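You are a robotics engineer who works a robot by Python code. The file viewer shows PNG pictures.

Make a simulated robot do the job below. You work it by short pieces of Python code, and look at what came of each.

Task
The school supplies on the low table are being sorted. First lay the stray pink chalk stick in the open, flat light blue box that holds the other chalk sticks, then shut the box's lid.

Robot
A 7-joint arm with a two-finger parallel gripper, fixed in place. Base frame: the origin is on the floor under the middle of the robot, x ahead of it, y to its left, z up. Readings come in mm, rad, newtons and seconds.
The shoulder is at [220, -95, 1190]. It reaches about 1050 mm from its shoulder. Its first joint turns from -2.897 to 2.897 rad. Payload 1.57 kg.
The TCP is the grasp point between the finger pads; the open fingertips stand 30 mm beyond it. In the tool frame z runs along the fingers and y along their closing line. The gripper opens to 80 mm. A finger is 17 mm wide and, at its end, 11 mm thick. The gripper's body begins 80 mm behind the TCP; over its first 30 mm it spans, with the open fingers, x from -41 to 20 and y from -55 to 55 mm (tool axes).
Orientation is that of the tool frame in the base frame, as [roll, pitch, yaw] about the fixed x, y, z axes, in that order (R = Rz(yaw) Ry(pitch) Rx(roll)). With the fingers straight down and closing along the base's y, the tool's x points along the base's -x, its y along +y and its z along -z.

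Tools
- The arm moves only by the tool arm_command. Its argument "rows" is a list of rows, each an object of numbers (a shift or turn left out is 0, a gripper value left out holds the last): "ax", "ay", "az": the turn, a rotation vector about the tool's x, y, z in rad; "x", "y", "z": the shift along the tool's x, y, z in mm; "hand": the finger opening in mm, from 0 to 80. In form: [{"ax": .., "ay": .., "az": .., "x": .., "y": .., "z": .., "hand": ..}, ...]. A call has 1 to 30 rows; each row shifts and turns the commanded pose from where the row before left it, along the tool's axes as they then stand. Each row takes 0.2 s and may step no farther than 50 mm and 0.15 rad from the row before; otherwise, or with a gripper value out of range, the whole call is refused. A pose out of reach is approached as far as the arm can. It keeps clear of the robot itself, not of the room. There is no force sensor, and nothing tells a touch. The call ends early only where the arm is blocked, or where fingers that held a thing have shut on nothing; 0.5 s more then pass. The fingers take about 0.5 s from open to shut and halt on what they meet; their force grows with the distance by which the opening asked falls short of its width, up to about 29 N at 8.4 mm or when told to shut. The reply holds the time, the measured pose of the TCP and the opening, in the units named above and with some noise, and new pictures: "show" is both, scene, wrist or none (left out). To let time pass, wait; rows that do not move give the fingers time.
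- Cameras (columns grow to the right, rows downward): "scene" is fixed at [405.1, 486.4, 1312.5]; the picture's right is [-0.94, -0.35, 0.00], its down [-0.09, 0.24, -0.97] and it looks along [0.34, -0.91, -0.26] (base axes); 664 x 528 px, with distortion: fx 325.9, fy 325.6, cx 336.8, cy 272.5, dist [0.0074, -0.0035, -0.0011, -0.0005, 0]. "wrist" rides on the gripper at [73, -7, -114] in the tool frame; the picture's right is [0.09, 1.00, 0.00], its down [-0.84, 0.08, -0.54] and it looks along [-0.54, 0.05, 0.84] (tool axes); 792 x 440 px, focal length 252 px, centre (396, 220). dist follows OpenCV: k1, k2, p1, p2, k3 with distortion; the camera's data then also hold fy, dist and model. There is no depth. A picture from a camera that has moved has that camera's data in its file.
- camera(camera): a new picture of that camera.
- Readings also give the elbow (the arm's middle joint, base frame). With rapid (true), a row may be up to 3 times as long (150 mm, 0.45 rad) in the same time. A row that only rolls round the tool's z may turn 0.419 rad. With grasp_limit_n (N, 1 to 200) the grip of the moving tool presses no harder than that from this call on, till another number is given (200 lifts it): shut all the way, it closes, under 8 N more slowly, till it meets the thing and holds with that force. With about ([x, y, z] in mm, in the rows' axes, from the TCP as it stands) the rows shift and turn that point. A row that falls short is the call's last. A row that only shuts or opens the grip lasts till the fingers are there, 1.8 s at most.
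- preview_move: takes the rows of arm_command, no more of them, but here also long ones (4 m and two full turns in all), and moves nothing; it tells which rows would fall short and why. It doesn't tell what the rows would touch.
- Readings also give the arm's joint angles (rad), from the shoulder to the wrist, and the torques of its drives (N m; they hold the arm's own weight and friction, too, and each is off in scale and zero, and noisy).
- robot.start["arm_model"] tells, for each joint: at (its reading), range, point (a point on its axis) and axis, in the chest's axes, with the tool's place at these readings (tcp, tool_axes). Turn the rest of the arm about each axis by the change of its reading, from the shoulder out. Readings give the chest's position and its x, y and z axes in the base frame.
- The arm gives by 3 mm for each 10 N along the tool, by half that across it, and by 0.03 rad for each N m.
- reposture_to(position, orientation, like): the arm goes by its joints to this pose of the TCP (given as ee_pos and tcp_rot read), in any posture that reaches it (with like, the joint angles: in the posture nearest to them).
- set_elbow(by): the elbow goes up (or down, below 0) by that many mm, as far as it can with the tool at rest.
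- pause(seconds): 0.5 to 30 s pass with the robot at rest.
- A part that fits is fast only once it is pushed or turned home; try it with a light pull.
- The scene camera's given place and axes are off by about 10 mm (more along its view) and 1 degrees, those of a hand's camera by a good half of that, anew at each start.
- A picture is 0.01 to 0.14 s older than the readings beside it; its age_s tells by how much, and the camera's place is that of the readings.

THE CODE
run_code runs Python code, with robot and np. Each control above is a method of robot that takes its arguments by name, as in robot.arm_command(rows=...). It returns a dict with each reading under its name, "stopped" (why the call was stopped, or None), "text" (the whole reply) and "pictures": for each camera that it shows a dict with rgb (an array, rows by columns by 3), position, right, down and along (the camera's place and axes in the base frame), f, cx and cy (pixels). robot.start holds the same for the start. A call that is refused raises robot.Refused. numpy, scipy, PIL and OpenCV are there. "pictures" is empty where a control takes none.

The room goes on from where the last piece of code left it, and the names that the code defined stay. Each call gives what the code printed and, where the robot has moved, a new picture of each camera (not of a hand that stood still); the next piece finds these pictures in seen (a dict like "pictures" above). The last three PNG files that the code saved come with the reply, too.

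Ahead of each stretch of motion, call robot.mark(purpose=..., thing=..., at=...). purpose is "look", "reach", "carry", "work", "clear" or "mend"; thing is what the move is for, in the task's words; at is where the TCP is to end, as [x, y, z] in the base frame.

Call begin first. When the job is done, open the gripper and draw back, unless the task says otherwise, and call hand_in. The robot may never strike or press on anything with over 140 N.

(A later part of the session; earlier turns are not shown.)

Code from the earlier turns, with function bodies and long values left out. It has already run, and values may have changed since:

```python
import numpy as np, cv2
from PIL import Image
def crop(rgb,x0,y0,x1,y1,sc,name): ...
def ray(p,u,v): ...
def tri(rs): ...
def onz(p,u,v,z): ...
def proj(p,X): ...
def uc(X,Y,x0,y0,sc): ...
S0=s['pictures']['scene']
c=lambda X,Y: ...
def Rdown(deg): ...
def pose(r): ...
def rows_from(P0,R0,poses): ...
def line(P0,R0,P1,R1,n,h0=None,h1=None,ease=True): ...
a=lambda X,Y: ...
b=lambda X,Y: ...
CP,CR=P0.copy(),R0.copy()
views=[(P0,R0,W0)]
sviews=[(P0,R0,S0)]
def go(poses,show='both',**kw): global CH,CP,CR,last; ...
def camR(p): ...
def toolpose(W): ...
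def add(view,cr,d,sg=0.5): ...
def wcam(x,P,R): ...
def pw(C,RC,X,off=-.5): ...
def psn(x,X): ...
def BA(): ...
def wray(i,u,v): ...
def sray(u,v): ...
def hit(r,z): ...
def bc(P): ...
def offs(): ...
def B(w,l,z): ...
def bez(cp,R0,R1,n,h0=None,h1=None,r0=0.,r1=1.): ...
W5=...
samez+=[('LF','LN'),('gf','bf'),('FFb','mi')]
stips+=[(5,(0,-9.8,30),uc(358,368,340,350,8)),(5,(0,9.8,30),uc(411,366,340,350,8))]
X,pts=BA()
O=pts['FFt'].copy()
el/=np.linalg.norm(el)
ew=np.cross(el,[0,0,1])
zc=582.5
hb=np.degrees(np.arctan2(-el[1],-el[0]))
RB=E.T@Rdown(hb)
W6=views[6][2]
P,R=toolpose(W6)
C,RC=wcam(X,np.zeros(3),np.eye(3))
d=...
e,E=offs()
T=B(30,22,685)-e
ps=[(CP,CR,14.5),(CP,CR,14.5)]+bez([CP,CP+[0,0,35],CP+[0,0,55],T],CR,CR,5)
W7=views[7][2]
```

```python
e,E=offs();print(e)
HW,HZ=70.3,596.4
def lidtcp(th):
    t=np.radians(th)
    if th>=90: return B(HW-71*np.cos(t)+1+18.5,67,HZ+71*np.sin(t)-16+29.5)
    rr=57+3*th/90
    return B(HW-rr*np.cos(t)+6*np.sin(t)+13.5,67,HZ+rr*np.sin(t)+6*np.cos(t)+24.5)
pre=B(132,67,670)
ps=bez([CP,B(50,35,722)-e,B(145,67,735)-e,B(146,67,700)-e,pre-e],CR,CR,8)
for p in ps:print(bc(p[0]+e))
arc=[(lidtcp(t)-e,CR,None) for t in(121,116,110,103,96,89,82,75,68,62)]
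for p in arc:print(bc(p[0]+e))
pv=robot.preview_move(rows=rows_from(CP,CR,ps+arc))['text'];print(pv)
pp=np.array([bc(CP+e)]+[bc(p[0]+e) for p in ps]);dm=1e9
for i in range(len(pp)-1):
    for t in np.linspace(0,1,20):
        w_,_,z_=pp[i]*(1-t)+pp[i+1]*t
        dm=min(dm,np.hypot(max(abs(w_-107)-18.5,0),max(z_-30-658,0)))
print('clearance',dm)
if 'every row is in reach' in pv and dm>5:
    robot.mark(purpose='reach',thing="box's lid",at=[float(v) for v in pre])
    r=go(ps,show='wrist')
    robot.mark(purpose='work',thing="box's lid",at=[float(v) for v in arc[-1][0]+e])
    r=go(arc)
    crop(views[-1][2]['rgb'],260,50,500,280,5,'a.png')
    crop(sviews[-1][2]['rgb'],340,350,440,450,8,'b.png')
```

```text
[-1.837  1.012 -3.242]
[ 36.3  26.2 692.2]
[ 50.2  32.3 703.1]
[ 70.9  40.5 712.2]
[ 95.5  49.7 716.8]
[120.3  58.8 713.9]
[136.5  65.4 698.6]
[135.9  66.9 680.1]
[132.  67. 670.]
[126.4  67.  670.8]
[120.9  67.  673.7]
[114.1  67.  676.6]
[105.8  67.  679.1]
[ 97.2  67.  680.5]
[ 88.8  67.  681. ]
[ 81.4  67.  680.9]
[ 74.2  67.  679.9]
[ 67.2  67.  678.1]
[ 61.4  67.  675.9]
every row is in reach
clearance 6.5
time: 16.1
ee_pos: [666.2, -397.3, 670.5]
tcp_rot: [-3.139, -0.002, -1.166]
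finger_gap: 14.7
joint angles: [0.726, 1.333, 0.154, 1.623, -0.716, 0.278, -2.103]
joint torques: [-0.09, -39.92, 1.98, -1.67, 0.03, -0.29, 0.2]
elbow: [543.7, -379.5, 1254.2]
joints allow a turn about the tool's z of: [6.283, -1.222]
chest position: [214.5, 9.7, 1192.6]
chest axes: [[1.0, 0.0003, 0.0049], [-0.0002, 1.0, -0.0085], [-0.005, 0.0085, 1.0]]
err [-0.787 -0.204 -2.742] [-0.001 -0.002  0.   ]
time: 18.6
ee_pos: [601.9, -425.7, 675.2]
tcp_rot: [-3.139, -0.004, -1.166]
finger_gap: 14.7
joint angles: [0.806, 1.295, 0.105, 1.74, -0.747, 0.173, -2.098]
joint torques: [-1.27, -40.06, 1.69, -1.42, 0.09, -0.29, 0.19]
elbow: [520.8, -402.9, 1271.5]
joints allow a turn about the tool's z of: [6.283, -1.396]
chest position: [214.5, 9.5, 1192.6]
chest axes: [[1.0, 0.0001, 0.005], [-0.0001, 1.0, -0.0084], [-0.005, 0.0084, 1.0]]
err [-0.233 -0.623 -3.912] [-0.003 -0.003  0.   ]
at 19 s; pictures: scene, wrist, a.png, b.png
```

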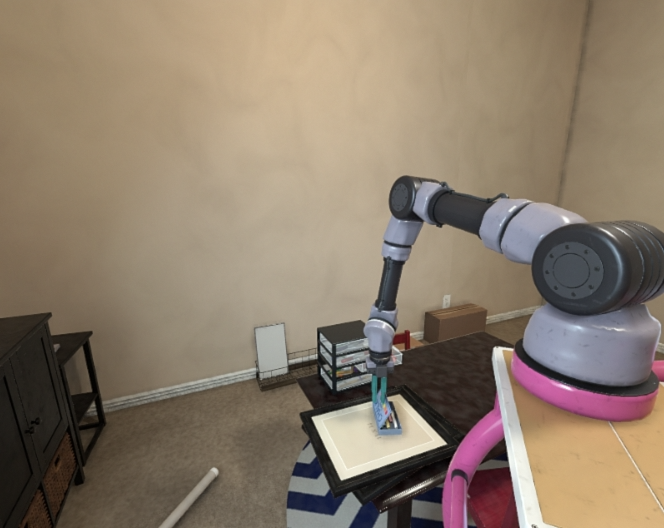

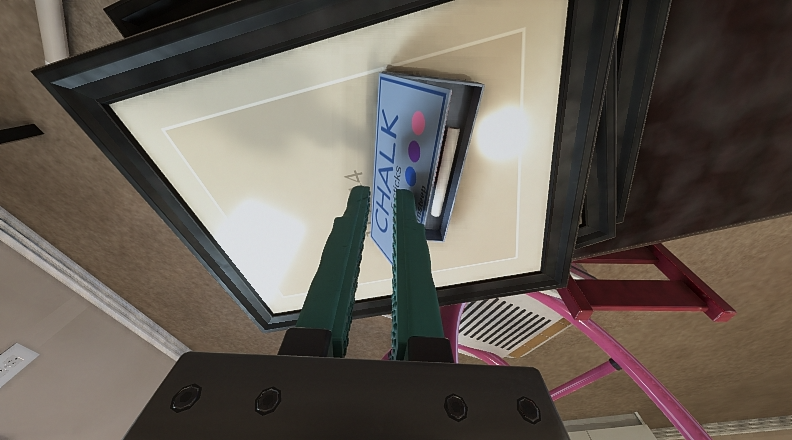

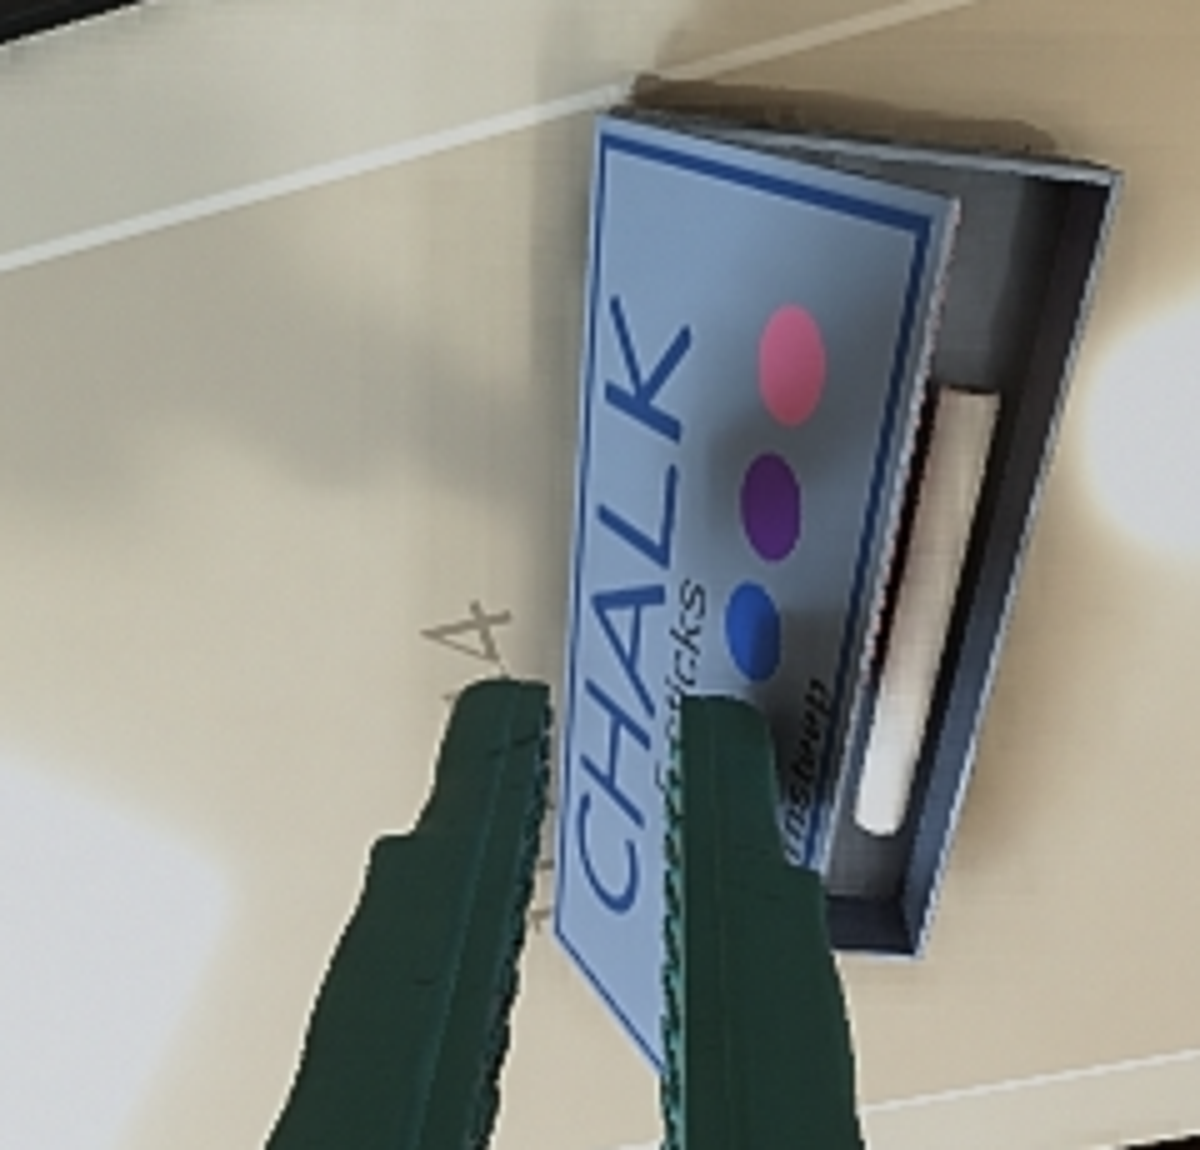

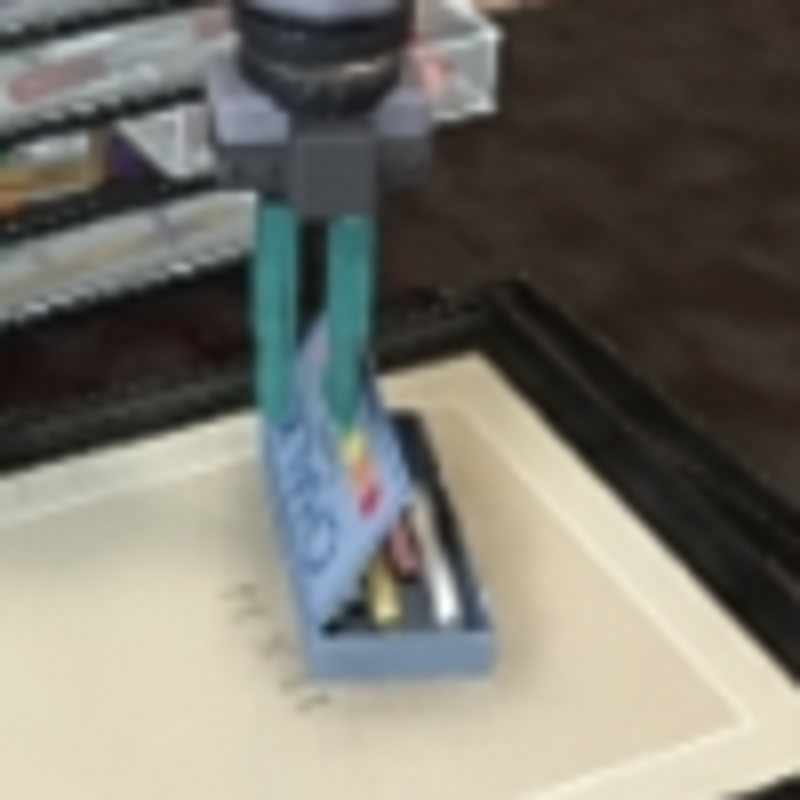

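```python
e=np.array([-0.8,-0.2,-2.8])
arc=[(lidtcp(t)-e,CR,None) for t in(55,47,39,31,23,16,10,5,2)]+[(B(26.8,67,626.0)-e,CR,None)]
robot.mark(purpose='work',thing="box's lid",at=[float(v) for v in arc[-1][0]+e])
r=go(arc)
crop(views[-1][2]['rgb'],280,60,500,300,5,'a.png')
crop(sviews[-1][2]['rgb'],360,385,420,445,14,'b.png')
i=len(views)-1;P,R=toolpose(views[i][2]);print(bc(P));C,RC=wcam(X,P,R)
for q in((0,0,597),(69.2,0,597),(0,134.5,597),(69.2,134.5,597)):print(q,(pw(C,RC,B(*q))+.5-(280,60))*5-.5)
```

```text
time: 21.0
ee_pos: [569.1, -437.5, 627.3]
tcp_rot: [-3.137, -0.004, -1.166]
finger_gap: 14.7
joint angles: [0.831, 1.395, 0.058, 1.695, -0.764, 0.089, -2.079]
joint torques: [-0.2, -36.24, 1.32, -0.59, 0.18, -0.22, 0.18]
elbow: [515.3, -413.8, 1227.7]
joints allow a turn about the tool's z of: [6.283, -1.396]
chest position: [214.3, 9.6, 1192.6]
chest axes: [[1.0, 0.0001, 0.0051], [0.0, 1.0, -0.0085], [-0.0051, 0.0085, 1.0]]
err [-0.257  0.059 -1.5  ] [-0.002 -0.004  0.   ]
[ 27.   67.4 627.8]
(0, 0, 597) [833.239 107.912]
(69.2, 0, 597) [118.629  29.662]
(0, 134.5, 597) [ 657.353 1082.065]
(69.2, 134.5, 597) [ 209.904 1051.543]
at 21 s; pictures: scene, wrist, a.png, b.png
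```

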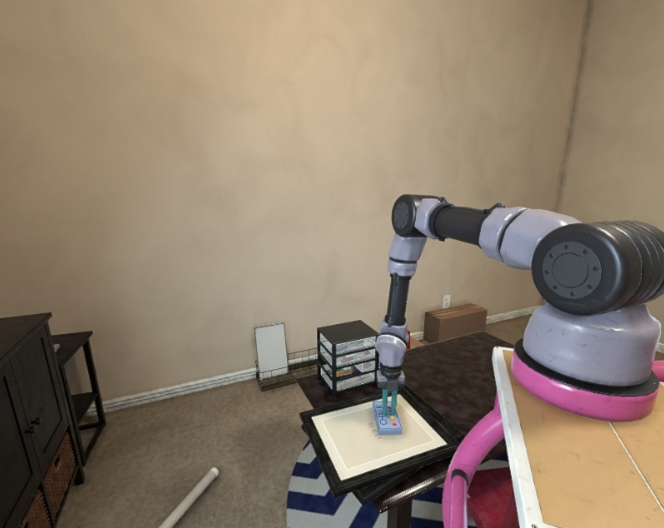

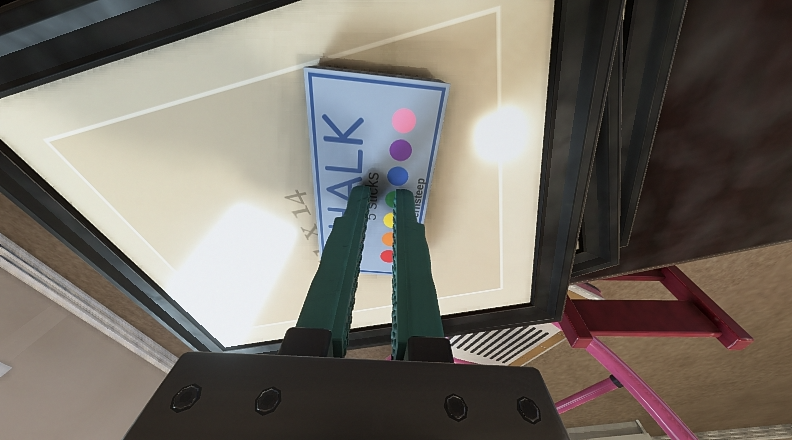

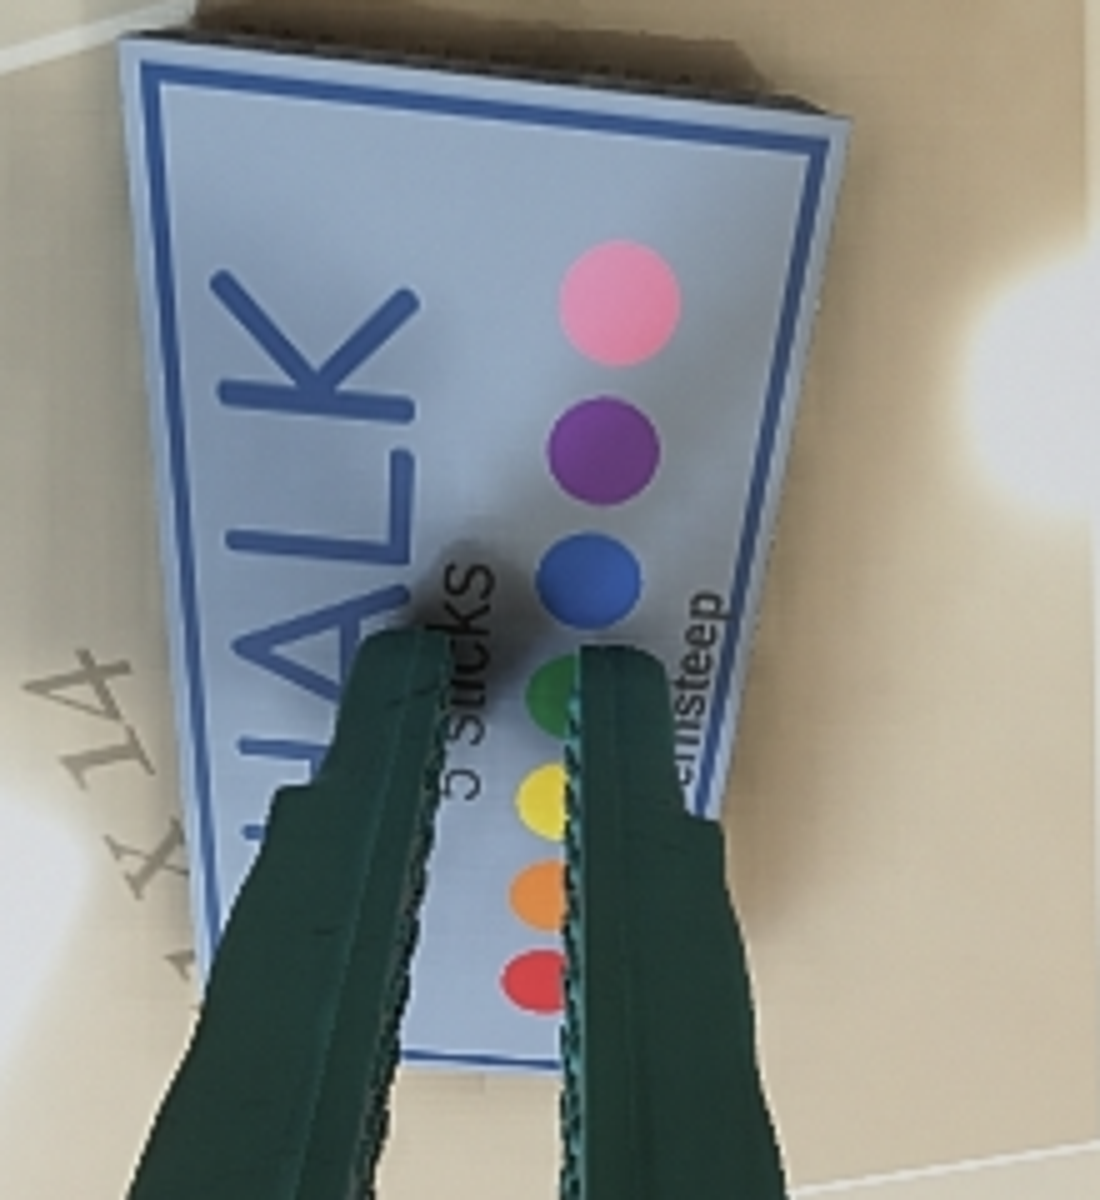

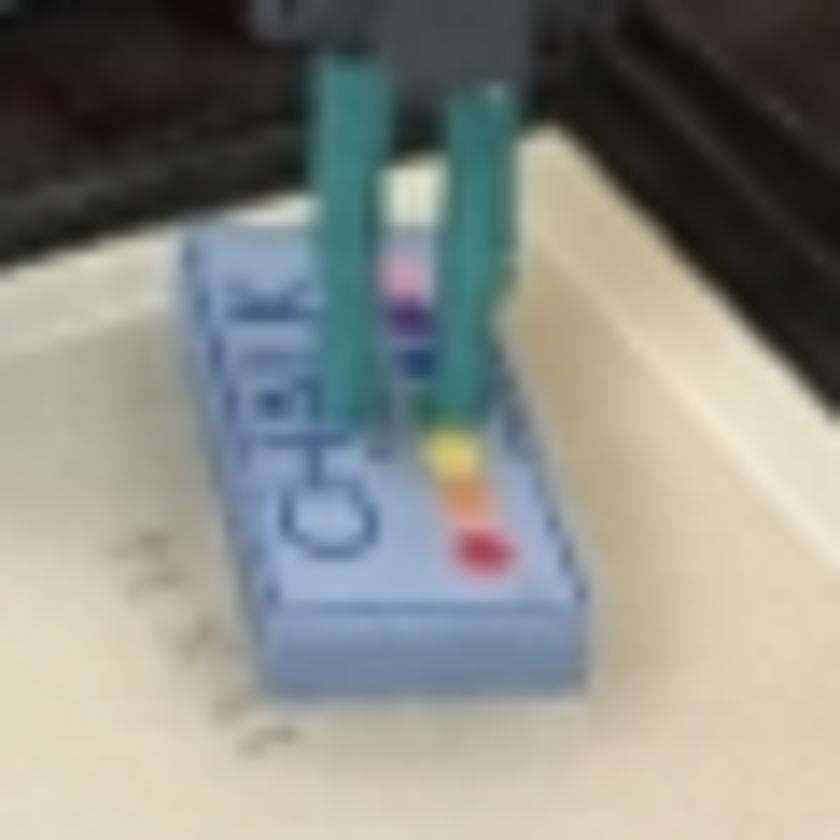

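```python
T=CP+[0,0,125]
robot.mark(purpose='clear',thing="box's lid",at=[float(v) for v in T+e])
r=go(bez([CP,T],CR,CR,6,14.5,80,r0=.2))
crop(views[-1][2]['rgb'],320,60,460,220,7,'a.png')
crop(sviews[-1][2]['rgb'],360,385,420,445,14,'b.png')
Image.fromarray(np.hstack([S0['rgb'][300:528,280:500],sviews[-1][2]['rgb'][300:528,280:500]])).resize((1320,684),Image.BICUBIC).save('c.png')
P,R=toolpose(views[-1][2]);C,RC=wcam(X,P,R)
for q in((-1,0,597.5),(69.2,0,597.5),(-1,134.5,597.5),(69.2,134.5,597.5)):print(q,(pw(C,RC,B(*q))+.5-(320,60))*7-.5)
```

```text
time: 22.7
ee_pos: [569.7, -435.9, 750.8]
tcp_rot: [-3.137, 0.001, -1.167]
finger_gap: 80.0
joint angles: [0.885, 1.121, 0.122, 1.895, -0.688, 0.201, -2.224]
joint torques: [0.26, -38.28, 2.3, -2.34, -0.05, -0.1, 0.05]
elbow: [482.6, -406.6, 1343.4]
joints allow a turn about the tool's z of: [6.283, -1.222]
chest position: [214.4, 9.5, 1192.6]
chest axes: [[1.0, 0.0001, 0.005], [0.0, 1.0, -0.0084], [-0.005, 0.0084, 1.0]]
err [ 0.343  1.659 -3.   ] [ 0.002 -0.002 -0.001]
(-1, 0, 597.5) [738.979  66.734]
(69.2, 0, 597.5) [188.667   5.948]
(-1, 134.5, 597.5) [613.703 982.682]
(69.2, 134.5, 597.5) [198.809 947.913]
at 23 s; pictures: scene, wrist, a.png, b.png, c.png
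```

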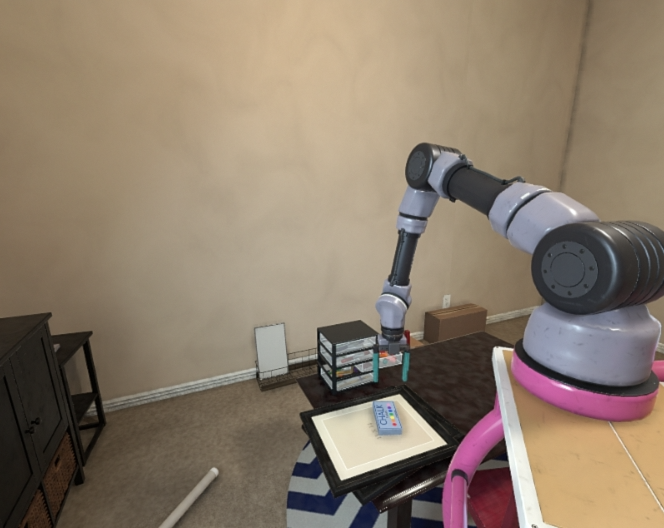

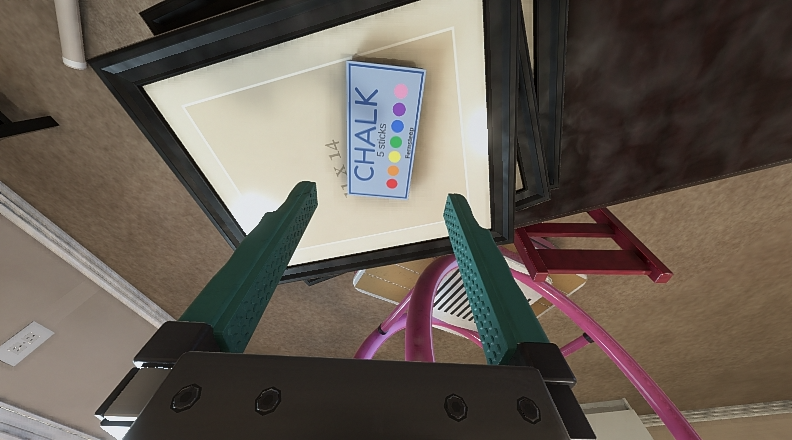

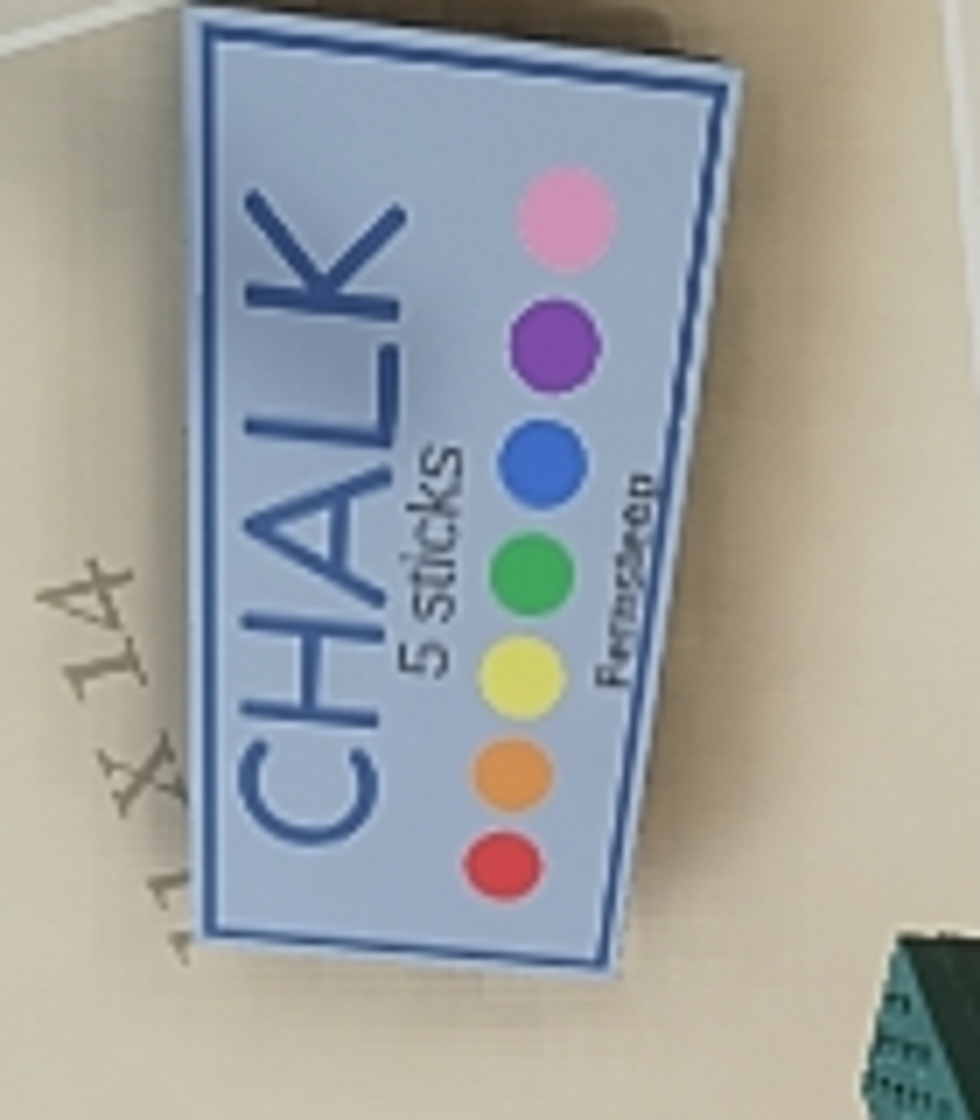

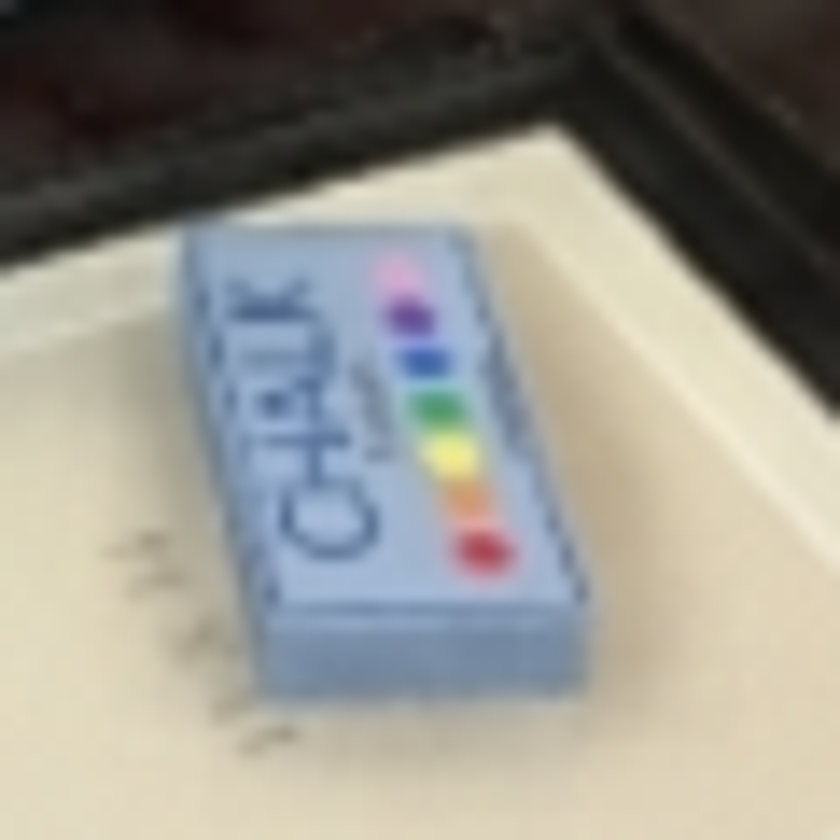

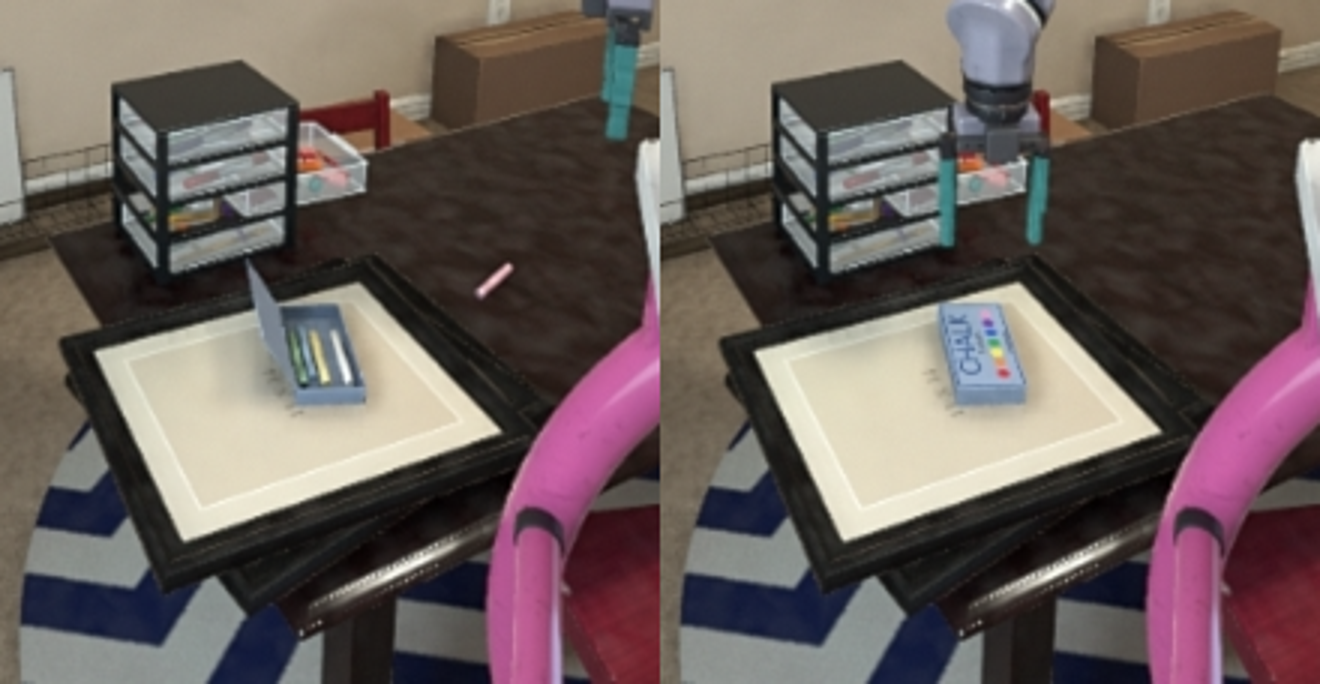

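Request:
hand_in()

```text
Handed in.
```

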